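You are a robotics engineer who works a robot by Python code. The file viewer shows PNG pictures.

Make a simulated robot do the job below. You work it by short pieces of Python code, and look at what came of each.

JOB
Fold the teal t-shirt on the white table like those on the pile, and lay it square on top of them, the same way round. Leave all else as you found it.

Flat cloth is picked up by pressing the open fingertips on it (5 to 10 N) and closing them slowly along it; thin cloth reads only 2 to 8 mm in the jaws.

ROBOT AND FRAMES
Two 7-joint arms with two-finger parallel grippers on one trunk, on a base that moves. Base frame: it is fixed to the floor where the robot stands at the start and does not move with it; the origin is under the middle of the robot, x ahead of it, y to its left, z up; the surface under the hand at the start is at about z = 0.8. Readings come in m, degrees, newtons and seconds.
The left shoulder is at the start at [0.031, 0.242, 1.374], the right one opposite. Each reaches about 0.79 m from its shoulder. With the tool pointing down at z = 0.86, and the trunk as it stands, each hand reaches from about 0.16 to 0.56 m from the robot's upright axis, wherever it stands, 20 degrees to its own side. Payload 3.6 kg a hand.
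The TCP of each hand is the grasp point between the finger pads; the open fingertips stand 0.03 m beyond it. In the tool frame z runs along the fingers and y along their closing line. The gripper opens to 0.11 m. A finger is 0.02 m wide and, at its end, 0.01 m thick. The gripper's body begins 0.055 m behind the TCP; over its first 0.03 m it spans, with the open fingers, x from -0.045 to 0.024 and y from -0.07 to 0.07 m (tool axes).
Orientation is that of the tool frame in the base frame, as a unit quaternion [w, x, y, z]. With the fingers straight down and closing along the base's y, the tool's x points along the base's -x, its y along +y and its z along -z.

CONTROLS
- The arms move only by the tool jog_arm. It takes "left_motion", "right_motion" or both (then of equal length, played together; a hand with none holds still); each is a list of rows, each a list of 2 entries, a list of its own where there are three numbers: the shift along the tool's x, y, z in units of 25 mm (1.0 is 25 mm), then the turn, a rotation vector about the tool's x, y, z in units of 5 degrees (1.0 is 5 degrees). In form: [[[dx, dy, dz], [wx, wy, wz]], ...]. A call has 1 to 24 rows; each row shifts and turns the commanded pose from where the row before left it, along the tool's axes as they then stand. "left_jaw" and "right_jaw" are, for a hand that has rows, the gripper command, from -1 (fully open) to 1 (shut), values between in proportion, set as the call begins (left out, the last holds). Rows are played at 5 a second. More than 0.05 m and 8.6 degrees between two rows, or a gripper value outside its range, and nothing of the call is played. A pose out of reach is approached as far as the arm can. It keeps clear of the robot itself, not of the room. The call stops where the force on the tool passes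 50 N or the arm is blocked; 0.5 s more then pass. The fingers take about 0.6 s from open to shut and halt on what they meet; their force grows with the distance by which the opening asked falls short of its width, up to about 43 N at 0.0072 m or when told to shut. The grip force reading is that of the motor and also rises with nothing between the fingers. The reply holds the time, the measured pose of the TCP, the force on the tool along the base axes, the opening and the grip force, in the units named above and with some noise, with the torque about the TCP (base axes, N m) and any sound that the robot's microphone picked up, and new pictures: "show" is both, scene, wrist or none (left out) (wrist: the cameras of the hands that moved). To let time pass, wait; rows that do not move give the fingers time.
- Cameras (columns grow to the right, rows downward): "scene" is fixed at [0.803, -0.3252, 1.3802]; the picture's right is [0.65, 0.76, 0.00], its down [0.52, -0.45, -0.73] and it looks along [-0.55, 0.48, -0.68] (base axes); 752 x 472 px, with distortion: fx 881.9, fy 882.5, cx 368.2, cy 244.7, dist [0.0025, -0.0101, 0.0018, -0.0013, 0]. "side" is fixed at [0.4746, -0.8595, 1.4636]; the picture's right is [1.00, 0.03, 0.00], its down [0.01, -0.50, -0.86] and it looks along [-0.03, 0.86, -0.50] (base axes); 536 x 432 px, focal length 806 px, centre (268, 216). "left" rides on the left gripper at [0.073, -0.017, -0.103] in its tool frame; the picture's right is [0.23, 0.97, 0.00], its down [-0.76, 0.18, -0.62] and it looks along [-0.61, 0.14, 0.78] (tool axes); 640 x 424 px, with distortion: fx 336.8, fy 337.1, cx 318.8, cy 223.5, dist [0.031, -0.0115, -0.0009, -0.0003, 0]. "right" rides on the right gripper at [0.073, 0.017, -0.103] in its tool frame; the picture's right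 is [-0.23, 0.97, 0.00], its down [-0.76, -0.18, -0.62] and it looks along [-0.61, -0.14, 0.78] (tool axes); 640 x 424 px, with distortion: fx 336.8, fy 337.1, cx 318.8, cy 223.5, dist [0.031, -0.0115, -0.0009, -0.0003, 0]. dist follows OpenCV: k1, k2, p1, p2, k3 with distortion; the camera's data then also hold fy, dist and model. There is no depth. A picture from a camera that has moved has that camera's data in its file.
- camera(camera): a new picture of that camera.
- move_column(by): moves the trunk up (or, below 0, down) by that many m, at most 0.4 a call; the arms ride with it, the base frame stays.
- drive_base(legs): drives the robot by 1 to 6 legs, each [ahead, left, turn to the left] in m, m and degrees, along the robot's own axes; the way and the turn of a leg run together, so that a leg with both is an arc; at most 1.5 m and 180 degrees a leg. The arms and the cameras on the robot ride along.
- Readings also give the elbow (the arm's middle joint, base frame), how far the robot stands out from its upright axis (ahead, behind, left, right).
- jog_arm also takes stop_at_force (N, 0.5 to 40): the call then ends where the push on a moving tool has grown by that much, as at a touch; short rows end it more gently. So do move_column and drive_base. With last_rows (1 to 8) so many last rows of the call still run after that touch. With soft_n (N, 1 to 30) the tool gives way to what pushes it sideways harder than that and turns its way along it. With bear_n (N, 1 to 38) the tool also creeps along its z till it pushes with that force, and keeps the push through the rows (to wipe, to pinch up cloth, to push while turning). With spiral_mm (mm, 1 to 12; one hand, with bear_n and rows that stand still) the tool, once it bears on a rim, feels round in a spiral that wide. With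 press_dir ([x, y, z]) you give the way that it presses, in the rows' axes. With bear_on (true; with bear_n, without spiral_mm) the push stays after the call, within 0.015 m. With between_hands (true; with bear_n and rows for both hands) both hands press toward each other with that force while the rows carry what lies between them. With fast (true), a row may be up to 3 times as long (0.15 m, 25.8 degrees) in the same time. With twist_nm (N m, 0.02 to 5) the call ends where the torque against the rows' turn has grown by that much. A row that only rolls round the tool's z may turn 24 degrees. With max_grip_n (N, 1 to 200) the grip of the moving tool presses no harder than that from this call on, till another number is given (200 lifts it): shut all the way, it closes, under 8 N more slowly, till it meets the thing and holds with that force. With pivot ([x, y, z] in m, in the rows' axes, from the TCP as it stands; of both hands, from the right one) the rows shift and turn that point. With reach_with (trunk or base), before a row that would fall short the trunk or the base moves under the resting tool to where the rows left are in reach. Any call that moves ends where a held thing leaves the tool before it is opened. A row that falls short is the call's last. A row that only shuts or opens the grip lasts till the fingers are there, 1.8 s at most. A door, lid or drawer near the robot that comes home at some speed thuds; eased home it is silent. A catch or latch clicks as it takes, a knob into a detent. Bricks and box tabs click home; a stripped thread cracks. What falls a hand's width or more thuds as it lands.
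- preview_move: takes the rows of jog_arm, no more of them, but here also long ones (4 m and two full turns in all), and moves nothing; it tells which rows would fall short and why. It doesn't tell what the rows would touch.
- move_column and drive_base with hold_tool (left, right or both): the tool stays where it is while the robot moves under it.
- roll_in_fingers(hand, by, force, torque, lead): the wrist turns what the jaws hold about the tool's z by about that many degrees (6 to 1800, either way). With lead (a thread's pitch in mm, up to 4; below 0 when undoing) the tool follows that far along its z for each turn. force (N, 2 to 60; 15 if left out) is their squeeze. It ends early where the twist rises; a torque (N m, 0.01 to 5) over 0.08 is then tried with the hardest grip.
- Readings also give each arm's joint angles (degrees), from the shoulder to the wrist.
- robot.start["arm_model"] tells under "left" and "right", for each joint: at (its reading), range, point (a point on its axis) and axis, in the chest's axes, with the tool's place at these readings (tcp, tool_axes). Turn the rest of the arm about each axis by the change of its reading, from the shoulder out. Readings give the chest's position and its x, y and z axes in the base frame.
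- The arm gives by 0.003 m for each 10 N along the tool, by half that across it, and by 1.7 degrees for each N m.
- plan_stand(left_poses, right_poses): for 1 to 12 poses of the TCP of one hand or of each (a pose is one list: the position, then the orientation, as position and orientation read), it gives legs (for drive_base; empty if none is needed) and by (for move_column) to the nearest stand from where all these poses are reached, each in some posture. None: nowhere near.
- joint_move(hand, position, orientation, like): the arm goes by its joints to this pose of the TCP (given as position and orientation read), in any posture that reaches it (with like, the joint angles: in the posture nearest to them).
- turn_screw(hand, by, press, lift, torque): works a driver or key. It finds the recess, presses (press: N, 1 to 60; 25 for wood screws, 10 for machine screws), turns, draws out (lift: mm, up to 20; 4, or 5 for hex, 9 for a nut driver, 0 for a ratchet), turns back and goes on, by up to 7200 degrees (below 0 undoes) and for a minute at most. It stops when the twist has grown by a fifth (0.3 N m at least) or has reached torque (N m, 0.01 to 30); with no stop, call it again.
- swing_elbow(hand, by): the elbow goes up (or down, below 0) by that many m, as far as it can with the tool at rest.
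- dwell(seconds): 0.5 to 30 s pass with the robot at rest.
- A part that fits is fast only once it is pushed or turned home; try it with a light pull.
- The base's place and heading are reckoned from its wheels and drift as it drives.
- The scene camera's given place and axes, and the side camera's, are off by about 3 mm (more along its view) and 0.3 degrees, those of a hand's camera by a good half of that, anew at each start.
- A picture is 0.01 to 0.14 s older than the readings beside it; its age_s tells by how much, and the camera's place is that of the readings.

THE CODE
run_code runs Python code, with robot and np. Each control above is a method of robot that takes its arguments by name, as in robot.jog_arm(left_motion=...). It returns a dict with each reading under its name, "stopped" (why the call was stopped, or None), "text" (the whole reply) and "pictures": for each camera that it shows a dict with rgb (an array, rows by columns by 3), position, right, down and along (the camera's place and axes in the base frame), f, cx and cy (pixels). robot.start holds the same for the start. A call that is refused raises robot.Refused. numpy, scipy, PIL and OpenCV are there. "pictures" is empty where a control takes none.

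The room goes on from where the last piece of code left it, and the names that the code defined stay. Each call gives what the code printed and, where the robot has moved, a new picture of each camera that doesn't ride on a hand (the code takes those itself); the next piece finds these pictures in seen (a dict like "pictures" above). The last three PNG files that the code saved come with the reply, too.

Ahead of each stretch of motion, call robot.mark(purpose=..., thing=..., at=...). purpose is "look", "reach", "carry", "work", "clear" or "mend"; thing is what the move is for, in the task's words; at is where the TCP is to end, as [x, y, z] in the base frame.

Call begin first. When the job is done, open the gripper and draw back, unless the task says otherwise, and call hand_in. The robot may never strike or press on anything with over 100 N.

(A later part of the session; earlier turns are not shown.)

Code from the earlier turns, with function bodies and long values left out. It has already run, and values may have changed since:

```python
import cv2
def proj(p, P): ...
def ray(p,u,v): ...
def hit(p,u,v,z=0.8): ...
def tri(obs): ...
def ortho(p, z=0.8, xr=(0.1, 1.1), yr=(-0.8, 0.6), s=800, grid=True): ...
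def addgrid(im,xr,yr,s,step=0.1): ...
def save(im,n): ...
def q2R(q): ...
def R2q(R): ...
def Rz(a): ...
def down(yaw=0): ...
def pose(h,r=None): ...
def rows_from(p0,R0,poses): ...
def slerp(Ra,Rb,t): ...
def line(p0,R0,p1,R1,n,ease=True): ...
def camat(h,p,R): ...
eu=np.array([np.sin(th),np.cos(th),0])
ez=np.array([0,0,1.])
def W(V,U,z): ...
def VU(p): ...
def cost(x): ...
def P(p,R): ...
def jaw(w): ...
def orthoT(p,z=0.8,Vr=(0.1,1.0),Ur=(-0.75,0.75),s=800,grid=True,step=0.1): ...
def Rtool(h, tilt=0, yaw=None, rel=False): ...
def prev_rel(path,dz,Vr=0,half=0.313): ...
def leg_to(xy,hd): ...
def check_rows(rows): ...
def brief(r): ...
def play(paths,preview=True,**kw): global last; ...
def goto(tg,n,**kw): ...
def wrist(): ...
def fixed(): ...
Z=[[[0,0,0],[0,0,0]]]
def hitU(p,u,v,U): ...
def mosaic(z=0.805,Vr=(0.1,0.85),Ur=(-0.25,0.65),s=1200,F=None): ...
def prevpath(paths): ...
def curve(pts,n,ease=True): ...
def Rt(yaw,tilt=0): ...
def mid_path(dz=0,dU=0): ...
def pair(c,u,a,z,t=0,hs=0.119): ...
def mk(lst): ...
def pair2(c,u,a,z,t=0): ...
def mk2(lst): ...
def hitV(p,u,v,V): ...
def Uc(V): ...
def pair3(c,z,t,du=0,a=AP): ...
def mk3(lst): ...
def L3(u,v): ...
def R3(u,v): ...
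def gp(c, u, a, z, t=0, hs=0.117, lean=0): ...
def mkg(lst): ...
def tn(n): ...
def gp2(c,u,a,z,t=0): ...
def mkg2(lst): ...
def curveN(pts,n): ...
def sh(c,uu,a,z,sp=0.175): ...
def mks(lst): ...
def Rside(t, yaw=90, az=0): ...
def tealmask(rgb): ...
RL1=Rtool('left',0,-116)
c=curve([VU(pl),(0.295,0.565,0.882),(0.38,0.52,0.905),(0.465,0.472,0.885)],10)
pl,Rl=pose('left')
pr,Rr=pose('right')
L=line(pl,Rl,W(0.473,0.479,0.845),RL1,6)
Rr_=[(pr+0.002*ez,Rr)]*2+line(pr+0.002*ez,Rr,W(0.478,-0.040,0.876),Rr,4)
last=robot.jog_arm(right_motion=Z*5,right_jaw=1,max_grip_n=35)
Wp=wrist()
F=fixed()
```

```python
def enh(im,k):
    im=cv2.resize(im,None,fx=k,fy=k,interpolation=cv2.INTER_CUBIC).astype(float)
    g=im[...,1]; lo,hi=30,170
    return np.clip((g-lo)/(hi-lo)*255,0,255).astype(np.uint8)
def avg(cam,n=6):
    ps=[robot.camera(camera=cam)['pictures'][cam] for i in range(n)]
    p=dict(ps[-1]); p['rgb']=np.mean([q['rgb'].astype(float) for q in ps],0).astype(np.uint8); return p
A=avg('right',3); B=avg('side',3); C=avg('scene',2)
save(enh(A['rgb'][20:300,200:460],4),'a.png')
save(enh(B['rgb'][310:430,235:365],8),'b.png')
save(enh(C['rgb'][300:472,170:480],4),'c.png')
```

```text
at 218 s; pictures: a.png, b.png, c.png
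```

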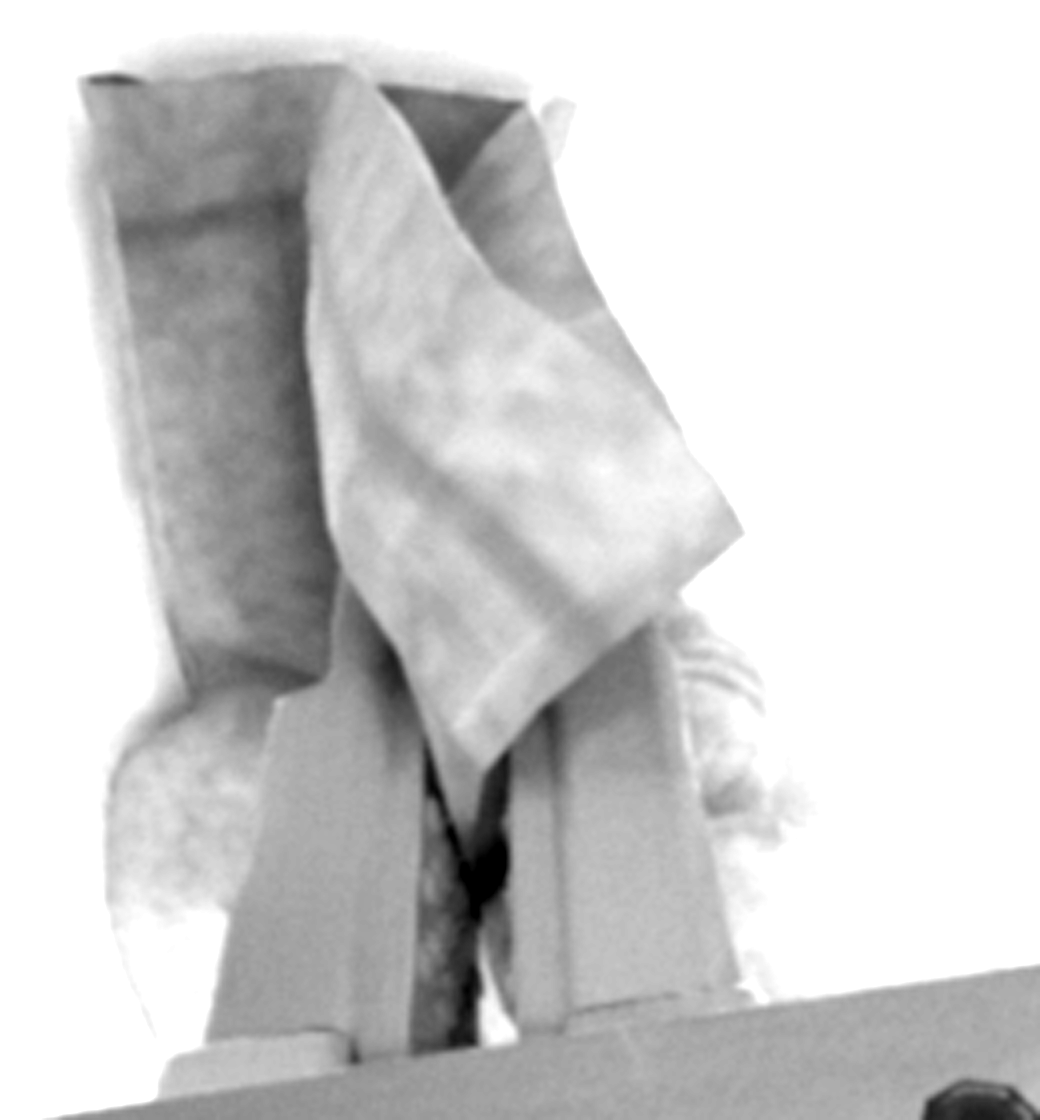

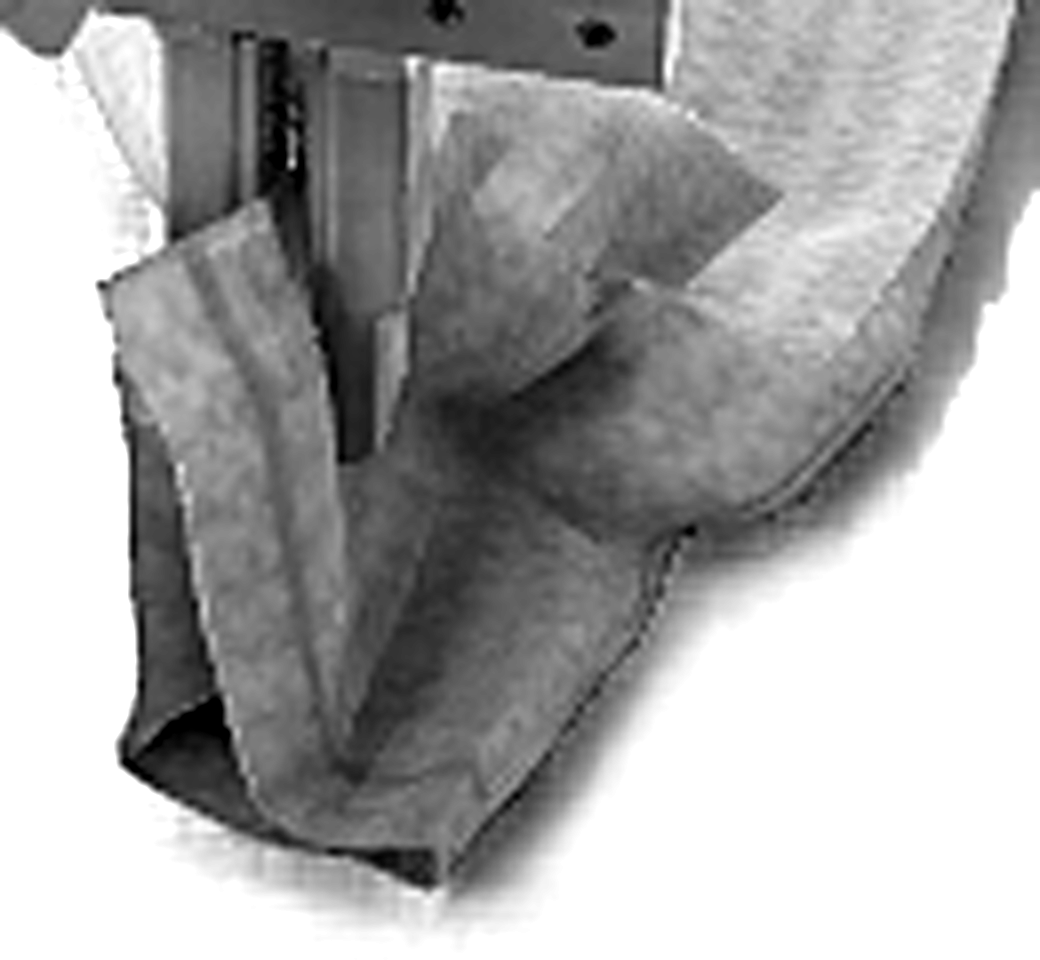

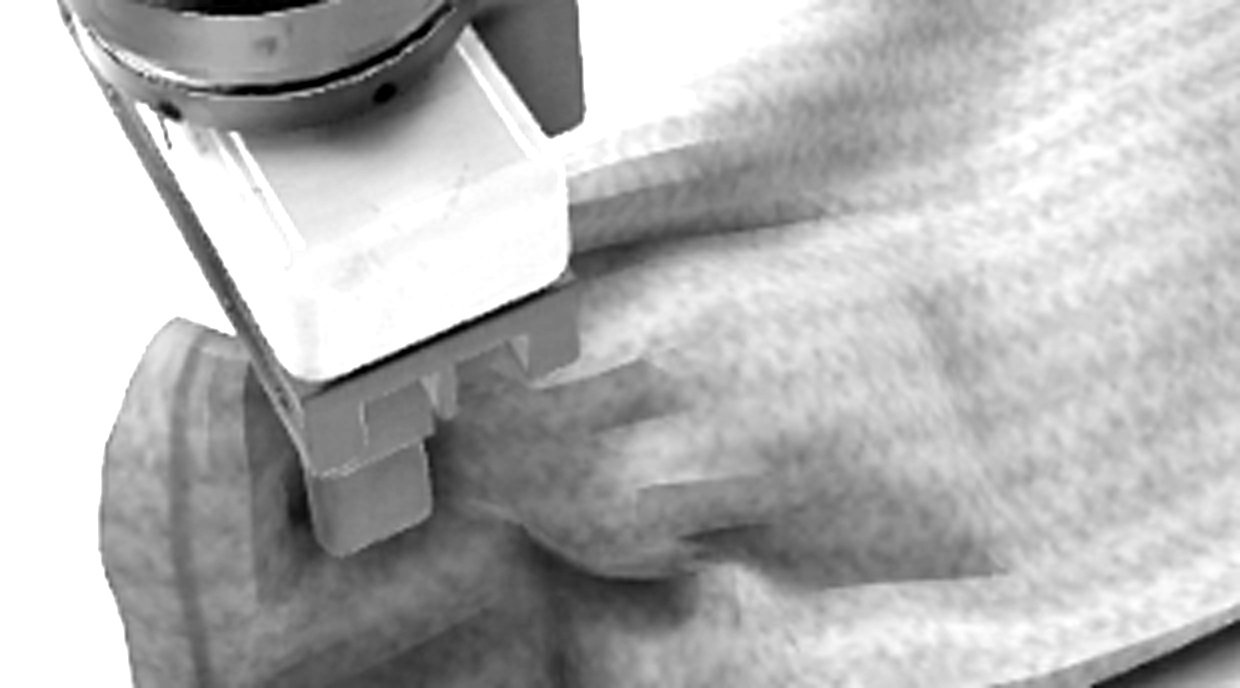

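```python
last=robot.jog_arm(left_motion=[[[0,0,0.24],[0,0,0]]]+Z*6,bear_n=7); brief(last)
last=robot.jog_arm(left_motion=Z*6,bear_n=7,left_jaw=1,max_grip_n=7.5); brief(last)
Wp=wrist(); F=fixed()
save(np.hstack([Wp['left']['rgb'],Wp['right']['rgb']]),'wr.png')
```

```text
t 220.0 stopped: None
left [0.4734 0.4799 0.8345] F [-0.1  1.1  7.3] w 0.0496 g 0.0 j [62.6, 23.5, -105.7, 60.7, 93.5, -63.1, -53.2] elb [0.29 0.62 1.2 ]
right [ 0.4775 -0.0406  0.8749] F [-0.1  0.1  0.2] w 0.0052 g 41.6 j [41.7, 37.0, -56.9, 67.3, 80.8, -88.0, -40.9] elb [ 0.22 -0.13  1.16]
t 224.4 stopped: None
left [0.4733 0.4799 0.8347] F [-0.  -0.3  6.8] w 0.0093 g 5.4 j [62.5, 23.7, -105.4, 60.8, 93.6, -63.0, -53.4] elb [0.29 0.62 1.2 ]
right [ 0.4775 -0.0408  0.875 ] F [-0.1 -0.   0.2] w 0.0052 g 41.9 j [41.7, 37.0, -56.9, 67.3, 80.8, -88.0, -40.9] elb [ 0.22 -0.13  1.16]
at 224 s; pictures: scene, side, wr.png
```

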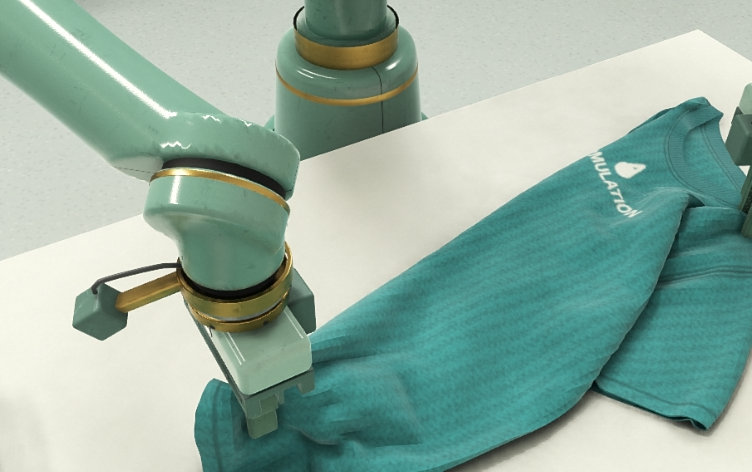

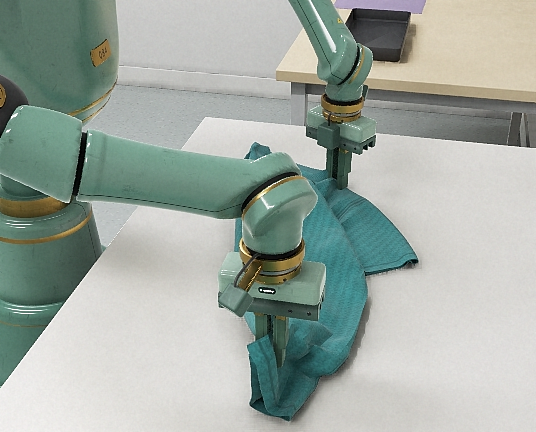

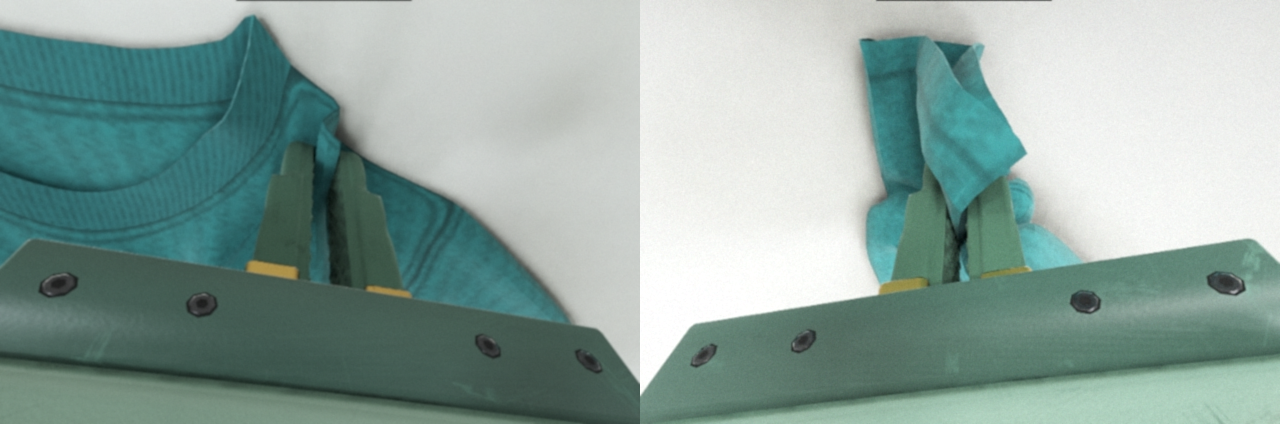

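```python
last=robot.jog_arm(left_motion=Z*3,left_jaw=1,max_grip_n=35); brief(last)
pl,Rl=pose('left'); pr,Rr=pose('right')
UL,UR=0.557,-0.045
for V_,z_,t_ in [(0.22,1.28,-20),(0.22,1.28,-40),(0.25,1.28,-30),(0.25,1.22,0),(0.22,1.22,-20),(0.3,1.32,-30),(0.55,0.845,15),(0.58,0.845,0),(0.55,0.94,15),(0.57,0.94,15),(0.57,0.94,5),(0.59,0.94,0)]:
    P={'left':line(pl,Rl,W(V_,UL,z_),Rtool('left',t_),12),'right':line(pr,Rr,W(V_,UR,z_),Rtool('right',t_),12)}
    print(V_,z_,t_,prevpath(P)[:330].replace('\n',' | '))
```

```text
t 225.1 stopped: None
left [0.4733 0.4798 0.8347] F [ 0.3 -0.4  6.5] w 0.0049 g 38.7 j [62.5, 23.6, -105.4, 60.8, 93.4, -63.1, -53.2] elb [0.29 0.62 1.2 ]
right [ 0.4776 -0.0408  0.8749] F [0.  0.  0.2] w 0.0052 g 41.3 j [41.7, 37.0, -56.9, 67.3, 80.8, -88.0, -40.9] elb [ 0.22 -0.13  1.16]
0.22 1.28 -20 left hand would fall short: row 8, 9, 10, 11, 12 (row 8: joint 4 at its end (1 is at the shoulder); short by 0.045 m and 3.0 degrees; the last pose is in reach with the trunk moved by -0.15 m; with reach_with the robot looks for a place from which the rows are in reach) | right hand would fall short: row 8, 9, 10, 11, 12 (row 8: j
0.22 1.28 -40 left hand would fall short: row 7, 8, 9, 10, 11, 12 (row 7: joint 4 at its end (1 is at the shoulder); short by 0.027 m and 3.0 degrees; the last pose is in reach with the trunk moved by -0.2 m; with reach_with the robot looks for a place from which the rows are in reach) | right hand would fall short: row 7, 8, 9, 10, 11, 12 (row
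0.25 1.28 -30 left hand would fall short: row 8, 9, 10, 11, 12 (row 8: joint 4 at its end (1 is at the shoulder); short by 0.044 m and 3.0 degrees; the last pose is in reach with the trunk moved by -0.15 m; with reach_with the robot looks for a place from which the rows are in reach) | right hand would fall short: row 8, 9, 10, 11, 12 (row 8: j
0.25 1.22 0 left hand would fall short: row 10, 11, 12 (row 10: joint 4 at its end (1 is at the shoulder); short by 0.013 m and 1.0 degrees; the last pose is in reach with the trunk moved by -0.1 m; with reach_with the robot looks for a place from which the rows are in reach) | right hand would fall short: row 12 (row 12: joint 4 at its end (
0.22 1.22 -20 left hand would fall short: row 8, 9, 10, 11, 12 (row 8: joint 4 at its end (1 is at the shoulder); short by 0.029 m and 2.0 degrees; the last pose is in reach with the trunk moved by -0.2 m; with reach_with the robot looks for a place from which the rows are in reach) | right hand would fall short: row 8, 9, 10, 11, 12 (row 8: jo
0.3 1.32 -30 left hand would fall short: row 9, 10, 11, 12 (row 9: joint 4 at its end (1 is at the shoulder); short by 0.049 m and 4.0 degrees; the last pose is in reach with the trunk moved by -0.1 m; with reach_with the robot looks for a place from which the rows are in reach) | right hand would fall short: row 10, 11, 12 (row 10: joint 4 at
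0.55 0.845 15 left hand would fall short: row 7, 8, 9, 10, 11, 12 (row 7: the arm is stretched; short by 0.004 m and 1.0 degrees; the last pose is in reach with the trunk moved by -0.15 m; with reach_with the robot looks for a place from which the rows are in reach) | right hand would fall short: row 8, 9, 10, 11, 12 (row 8: the arm is stretche
0.58 0.845 0 left hand would fall short: row 9, 10, 11, 12 (row 9: the arm is stretched; short by 0.013 m and 2.0 degrees; the last pose is in reach with the trunk moved by -0.15 m; with reach_with the robot looks for a place from which the rows are in reach) | right hand would fall short: row 9, 10, 11, 12 (row 9: the arm is stretched; short 
0.55 0.94 15 left hand would fall short: row 12 (row 12: the arm is stretched; short by 0.005 m and 1.0 degrees; the last pose is in reach with the trunk moved by -0.1 m; with reach_with the robot looks for a place from which the rows are in reach) | right hand would fall short: row 11, 12 (row 11: the arm is stretched; short by 0.005 m and 1.
0.57 0.94 15 left hand would fall short: row 10, 11, 12 (row 10: the arm is stretched; short by 0.01 m and 2.0 degrees; the last pose is in reach with the trunk moved by -0.15 m; with reach_with the robot looks for a place from which the rows are in reach) | right hand would fall short: row 9, 10, 11, 12 (row 9: the arm is stretched; short by 
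0.57 0.94 5 every row is in reach
0.59 0.94 0 every row is in reach
at 225 s; pictures: scene, side
```

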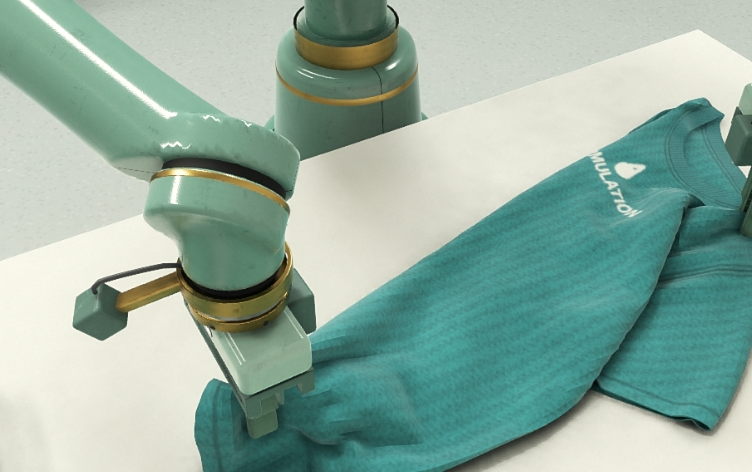

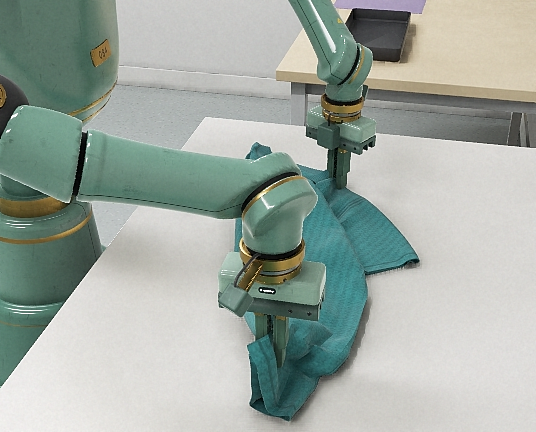

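```python
robot.mark(purpose="mend",thing="teal t-shirt (hang it by the far fold line)",at=W(0.43,0.555,1.06).tolist())
pl,Rl=pose('left'); pr,Rr=pose('right')
cl=curve([VU(pl),(0.468,0.495,0.90),(0.45,0.535,0.98),(0.43,0.55,1.06)],10)
cr=curve([VU(pr),(0.468,-0.042,0.92),(0.45,-0.044,0.99),(0.43,-0.045,1.06)],10)
P={'left':[(W(*cl[i]),slerp(Rl,Rtool('left',0),t)) for i,t in enumerate(tn(10))],'right':[(W(*cr[i]),slerp(Rr,Rtool('right',0),t)) for i,t in enumerate(tn(10))]}
r=play(P)
Wp=wrist(); F=fixed()
save(np.hstack([Wp['left']['rgb'],Wp['right']['rgb']]),'wr.png')
save(cv2.resize(F['side']['rgb'],None,fx=2.4,fy=2.4,interpolation=cv2.INTER_CUBIC),'sd.png')
print(hitU(F['side'],120,50,0.28),hitU(F['side'],98,230,0.28))
```

```text
left 10 (0.031, 3.3)
right 10 (0.024, 0.0)
t 227.7 stopped: None
left [0.4283 0.5498 1.0569] F [-0.  -1.3 -0.7] w 0.0046 g 38.0 j [89.6, 53.3, -106.8, 107.1, 107.6, -86.2, -9.7] elb [0.25 0.76 1.34]
right [ 0.4307 -0.044   1.0597] F [-0.2  1.4 -0.6] w 0.0052 g 41.5 j [52.1, 57.2, -56.9, 104.2, 107.3, -114.2, -12.1] elb [ 0.19 -0.21  1.25]
[0.18023802 0.28       1.09116114] [0.11163757 0.28       0.78348252]
at 228 s; pictures: scene, side, wr.png, sd.png
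```

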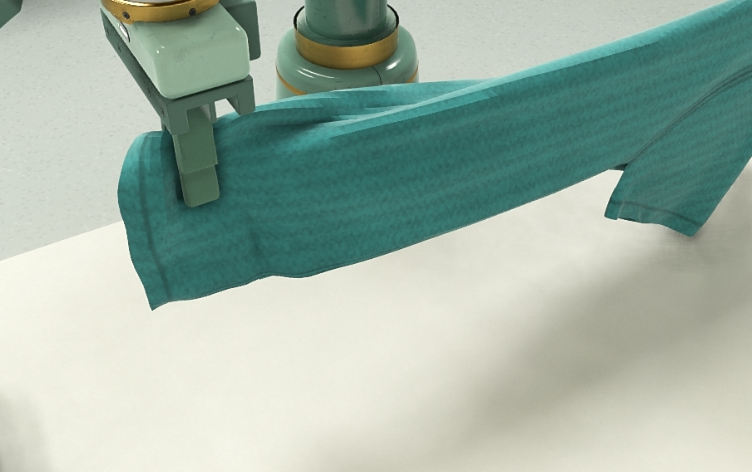

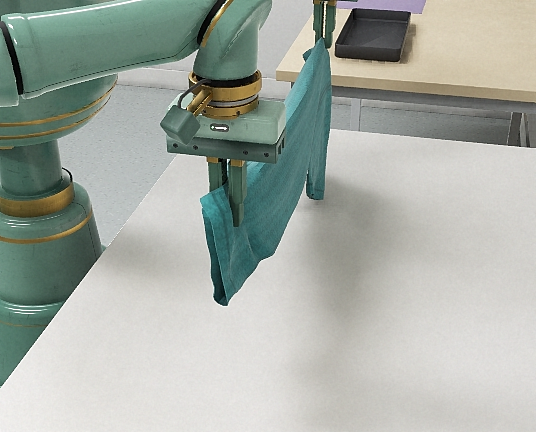

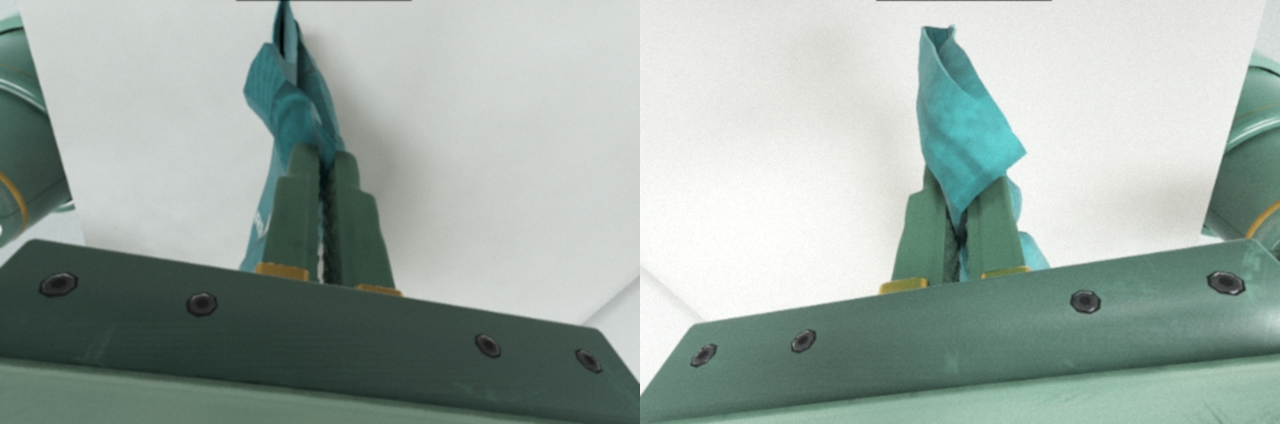

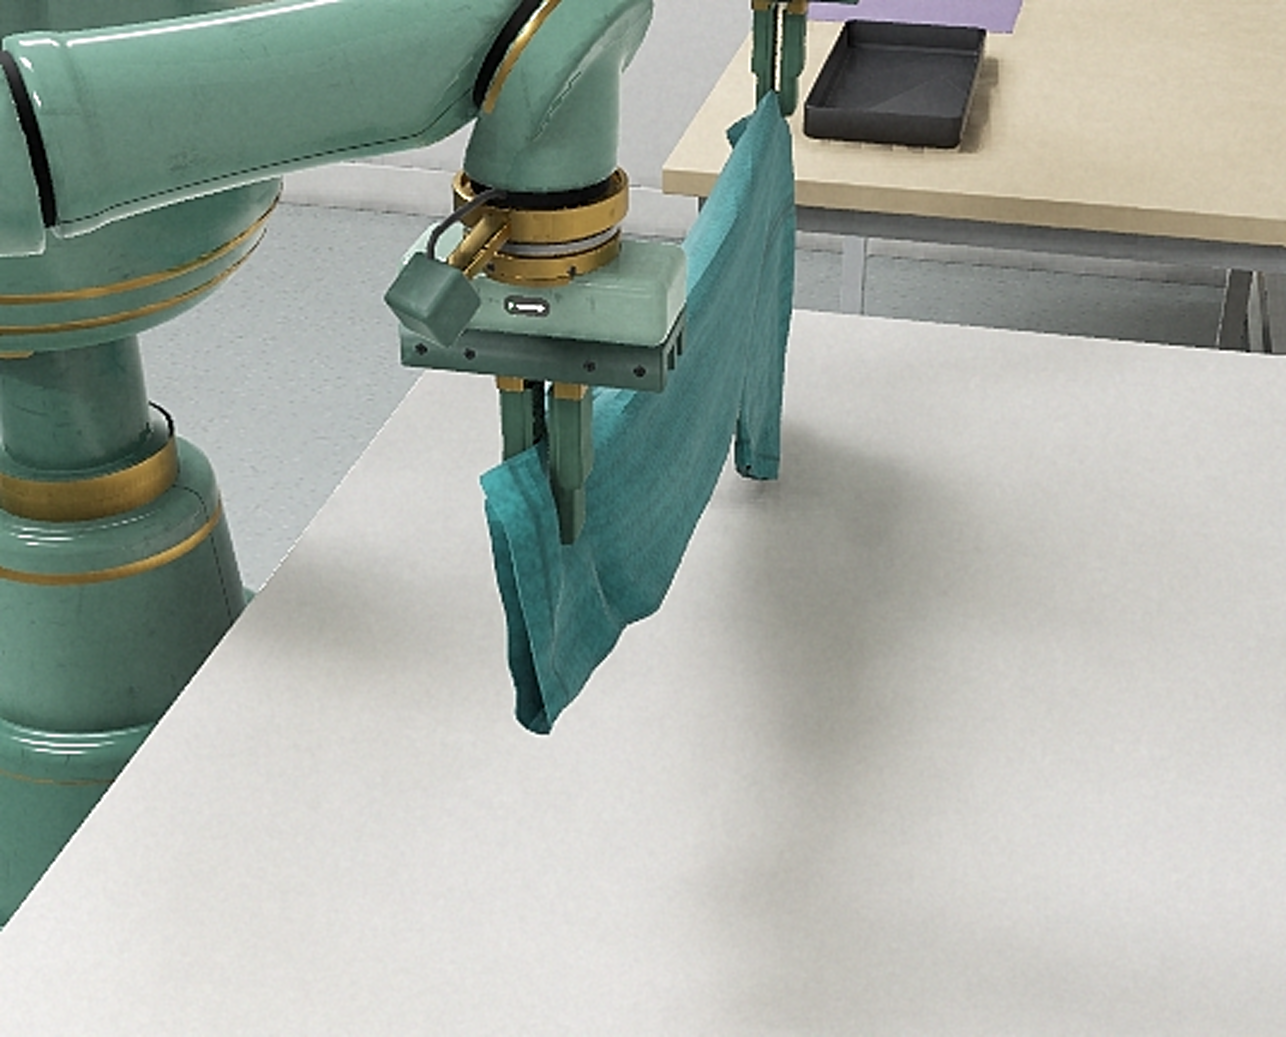

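```python
A=avg('left',3); B=avg('side',3); C=avg('scene',2); D=avg('right',3)
save(np.hstack([enh(A['rgb'][0:290,215:385],4),enh(D['rgb'][0:290,255:425],4)]),'a.png')
save(enh(B['rgb'][20:320,180:360],4),'b.png')
save(cv2.resize(C['rgb'][0:330,90:752],None,fx=2.1,fy=2.1,interpolation=cv2.INTER_CUBIC),'c.png')
for px in [(153,309),(290,277),(610,170),(607,217),(695,236),(150,133),(380,87),(490,79),(400,120)]:
    print(px,np.round(hitV(C,*px,0.43),3))
```

```text
(153, 309) [ 0.43  -0.085  0.946]
(290, 277) [0.43  0.015 0.927]
(610, 170) [0.43  0.319 0.909]
(607, 217) [0.43  0.329 0.851]
(695, 236) [0.43  0.467 0.767]
(150, 133) [ 0.43  -0.063  1.082]
(380, 87) [0.43  0.089 1.065]
(490, 79) [0.43  0.178 1.044]
(400, 120) [0.43  0.105 1.034]
at 229 s; pictures: a.png, b.png, c.png
```

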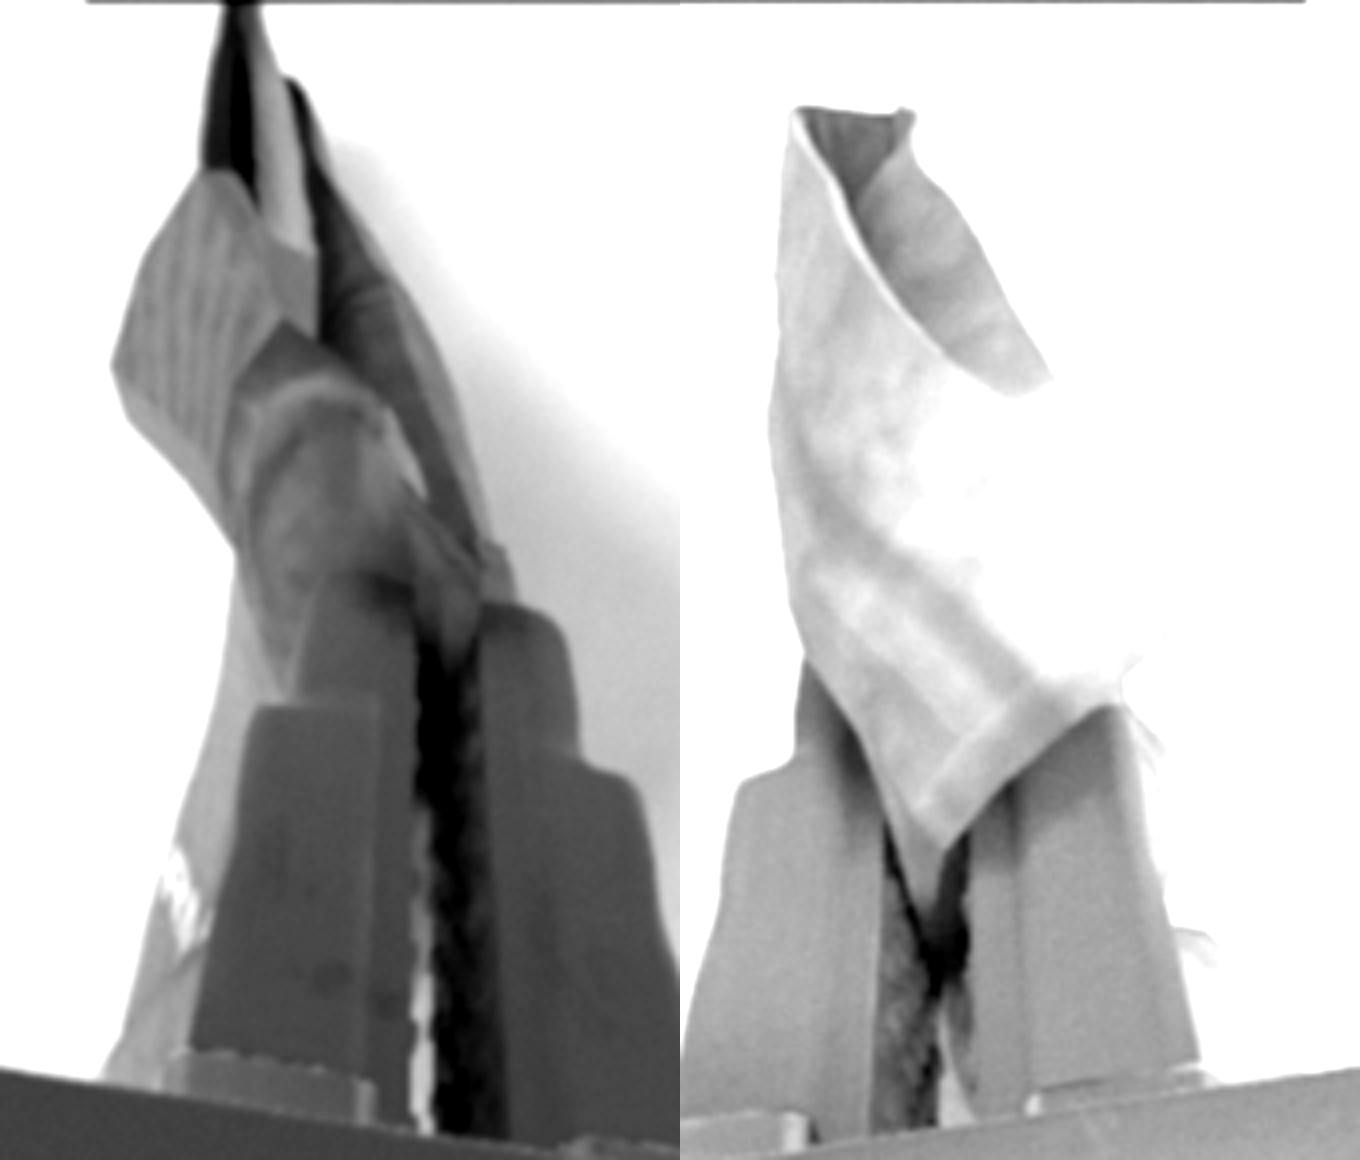

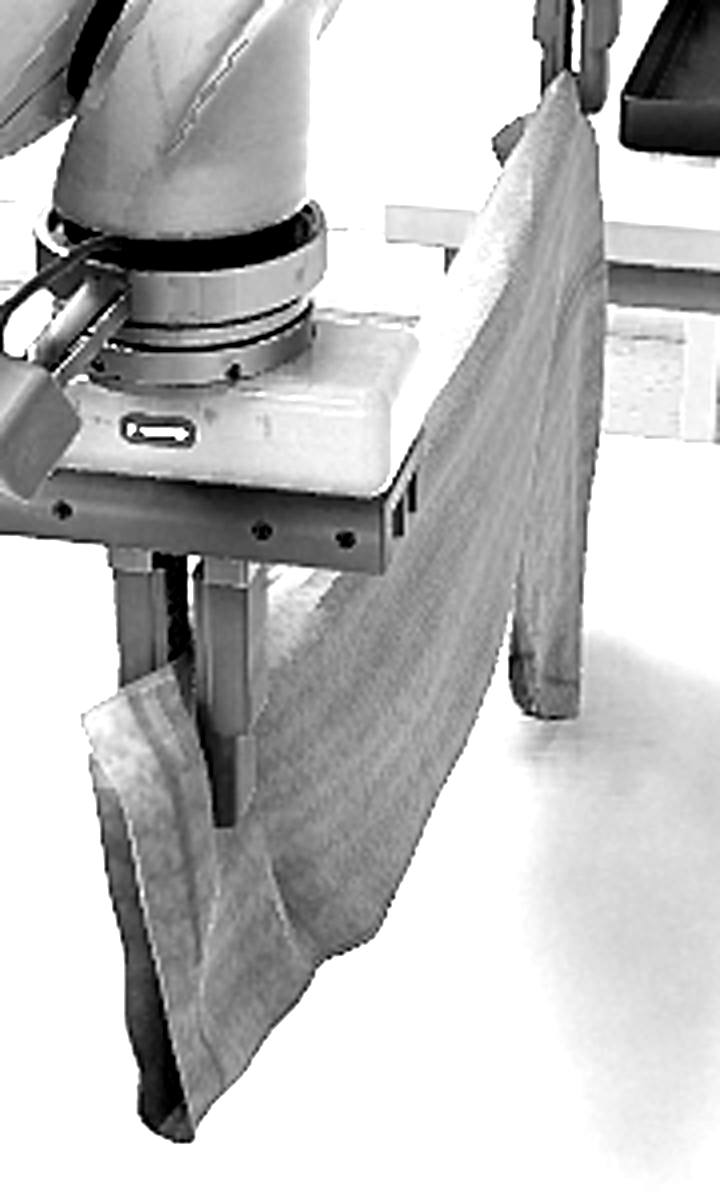

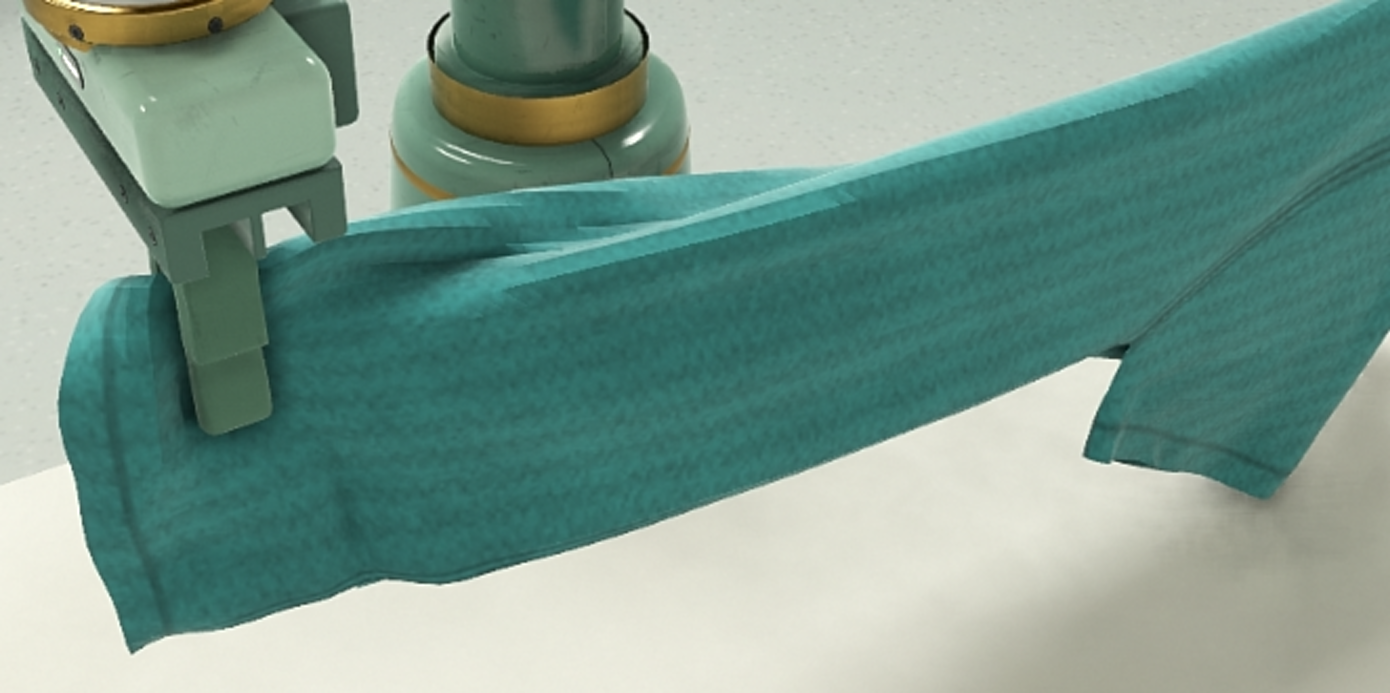

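```python
pl,Rl=pose('left'); pr,Rr=pose('right')
r=goto({'left':(pl+0.012*eu,Rl),'right':(pr-0.008*eu,Rr)},4,stop_at_force=8)
Wp=wrist(); F=fixed()
save(np.hstack([Wp['left']['rgb'],Wp['right']['rgb']]),'wr.png')
```

```text
left 4 (0.004, 0.0)
right 4 (0.002, 0.0)
t 230.4 stopped: None
left [0.4288 0.5611 1.0574] F [ 0.1 -4.4 -0.9] w 0.0046 g 38.0 j [89.4, 55.0, -106.4, 106.7, 107.8, -86.0, -12.0] elb [0.24 0.76 1.34]
right [ 0.4308 -0.0507  1.0602] F [-0.2  4.3 -0.6] w 0.0052 g 41.3 j [51.8, 57.9, -56.4, 103.8, 107.4, -113.7, -13.5] elb [ 0.19 -0.21  1.25]
at 231 s; pictures: scene, side, wr.png
```

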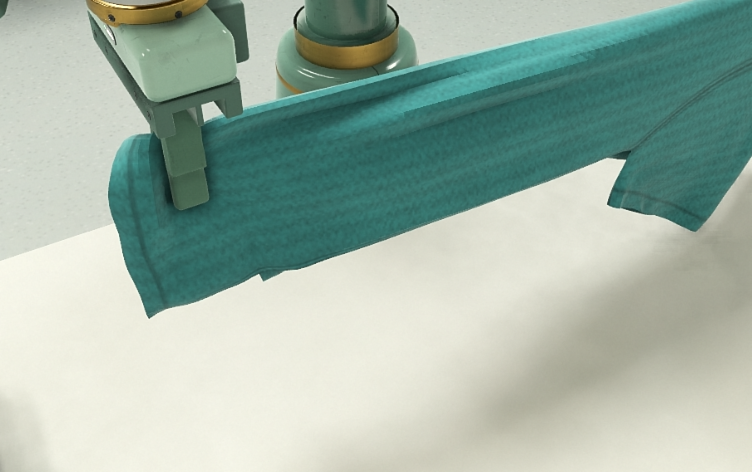

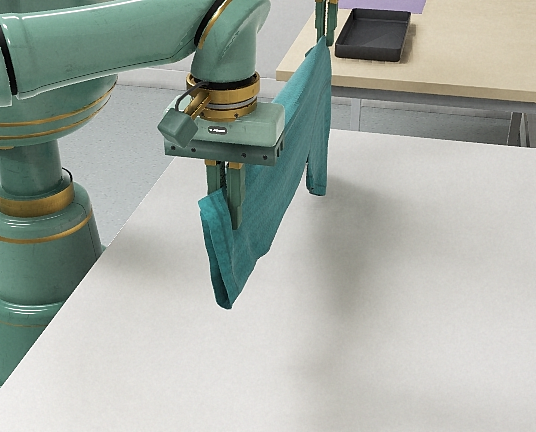

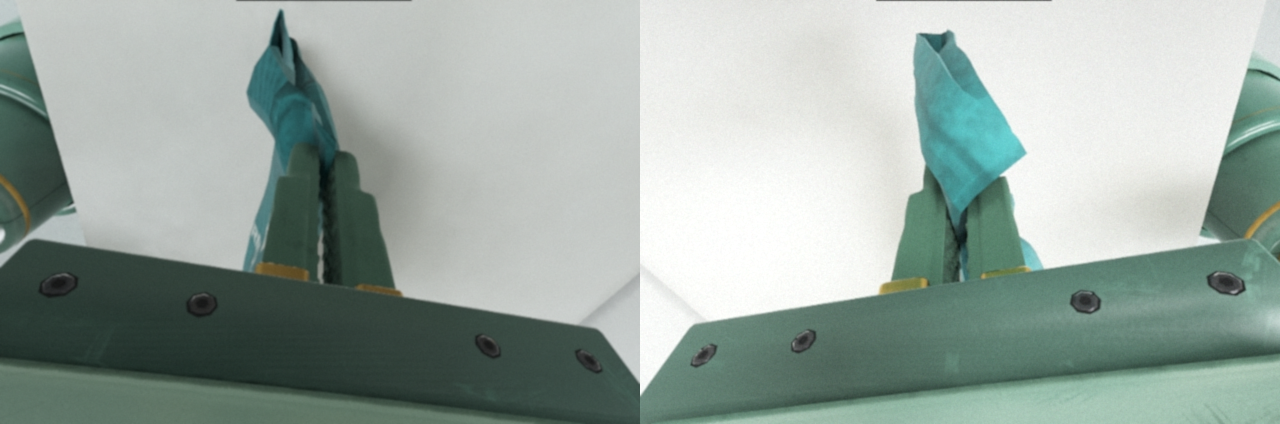

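```python
robot.mark(purpose="mend",thing="teal t-shirt (set down to regrip)",at=W(0.24,0.558,0.842).tolist())
r=goto({'left':(W(0.24,0.559,0.842),Rtool('left',-12)),'right':(W(0.24,-0.051,0.845),Rtool('right',-12))},12)
Wp=wrist(); F=fixed()
save(np.hstack([Wp['left']['rgb'],Wp['right']['rgb']]),'wr.png')
save(mosaic(0.81,(0.1,0.65),(-0.2,0.7),1400,F),'mos.png')
```

```text
left 12 (0.03, 1.3)
right 12 (0.031, 1.3)
t 233.5 stopped: None
left [0.2412 0.5594 0.8424] F [ 1.  -3.3  2.6] w 0.0046 g 38.2 j [49.6, 58.3, -115.7, 116.5, 32.6, -62.5, 20.7] elb [0.17 0.78 1.22]
right [ 0.2407 -0.0512  0.8466] F [0.8 2.9 3.2] w 0.0052 g 41.2 j [6.2, 66.5, -62.4, 114.9, 38.3, -60.0, -9.3] elb [ 0.06 -0.24  1.21]
at 234 s; pictures: scene, side, wr.png, mos.png
```

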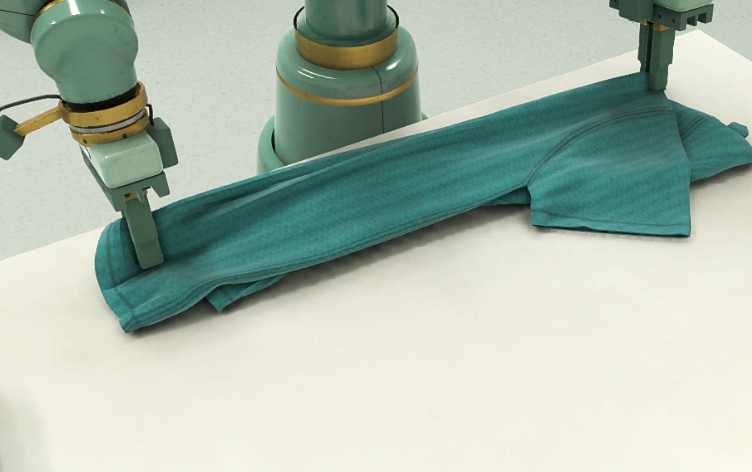

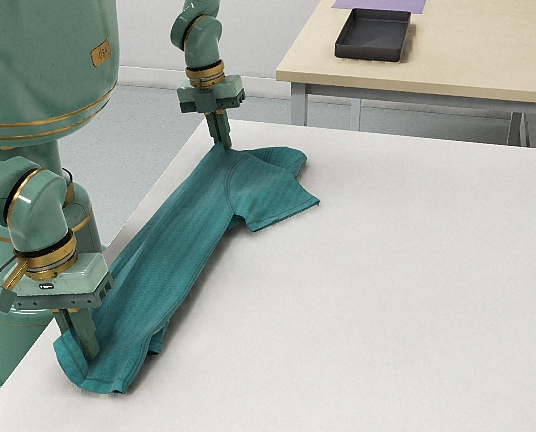

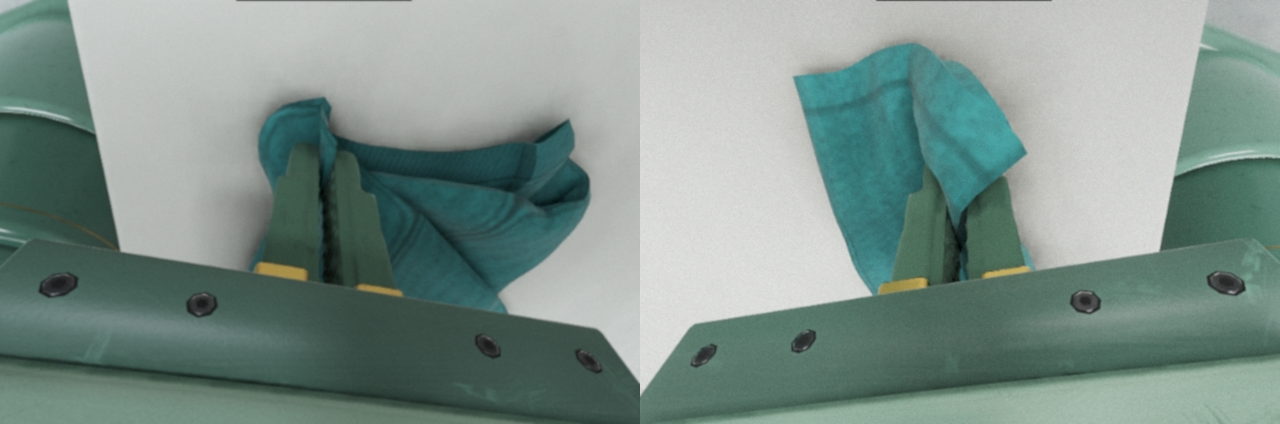

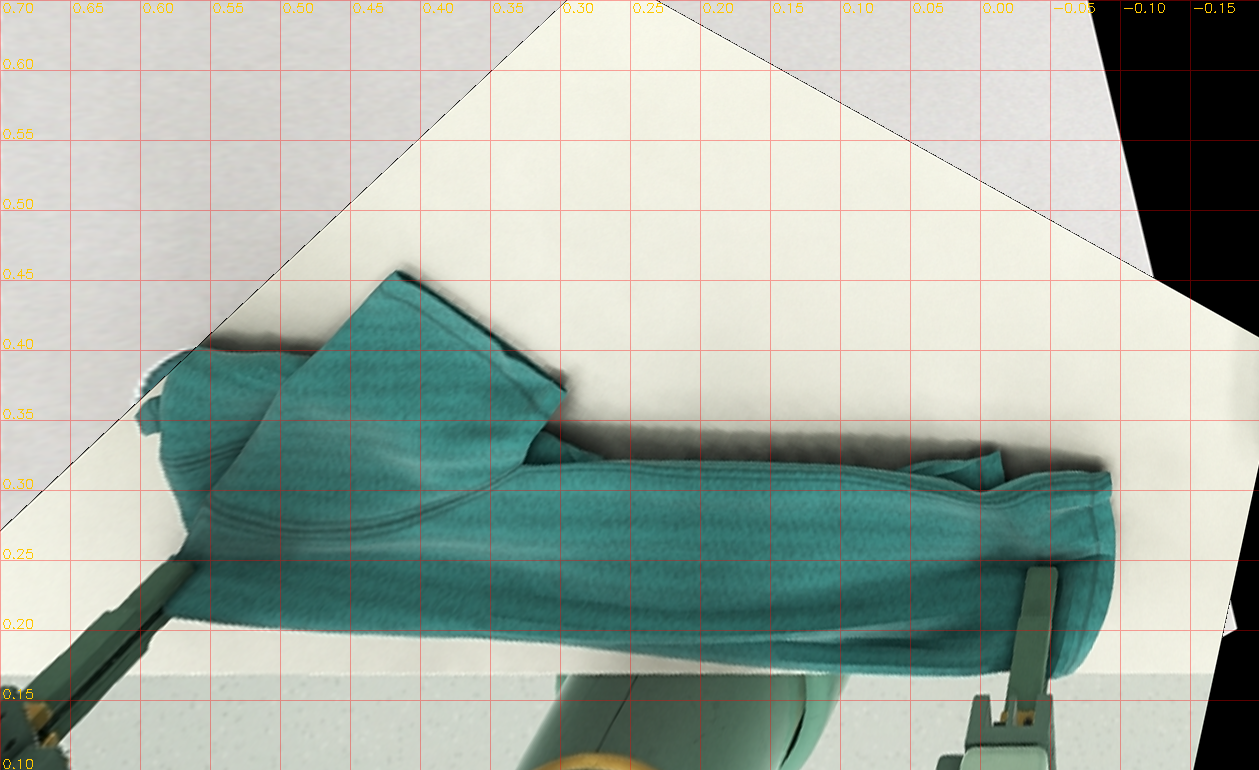

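```python
A0_=avg('left',2)
pl,Rl=pose('left')
r=play({'left':[(pl+0.002*ez,Rl)]*4},left_jaw=jaw(0.016))
A=avg('left',2); F=fixed()
save(np.hstack([cv2.resize(x['rgb'][60:320,230:620],None,fx=2,fy=2,interpolation=cv2.INTER_CUBIC) for x in (A0_,A)]),'wr.png')
save(mosaic(0.81,(0.1,0.65),(-0.2,0.7),1400,F),'mos.png')
```

```text
left 4 (0.002, 0.0)
t 234.6 stopped: None
left [0.2396 0.5612 0.8432] F [ 0.5 -0.1  0.1] w 0.0157 g 0.0 j [49.3, 58.5, -115.6, 116.8, 32.4, -63.5, 21.6] elb [0.17 0.78 1.22]
right [ 0.2406 -0.0521  0.8464] F [0.4 0.2 2.7] w 0.0052 g 41.7 j [6.2, 66.6, -62.4, 114.9, 38.4, -60.1, -9.3] elb [ 0.06 -0.24  1.21]
at 235 s; pictures: scene, side, wr.png, mos.png
```

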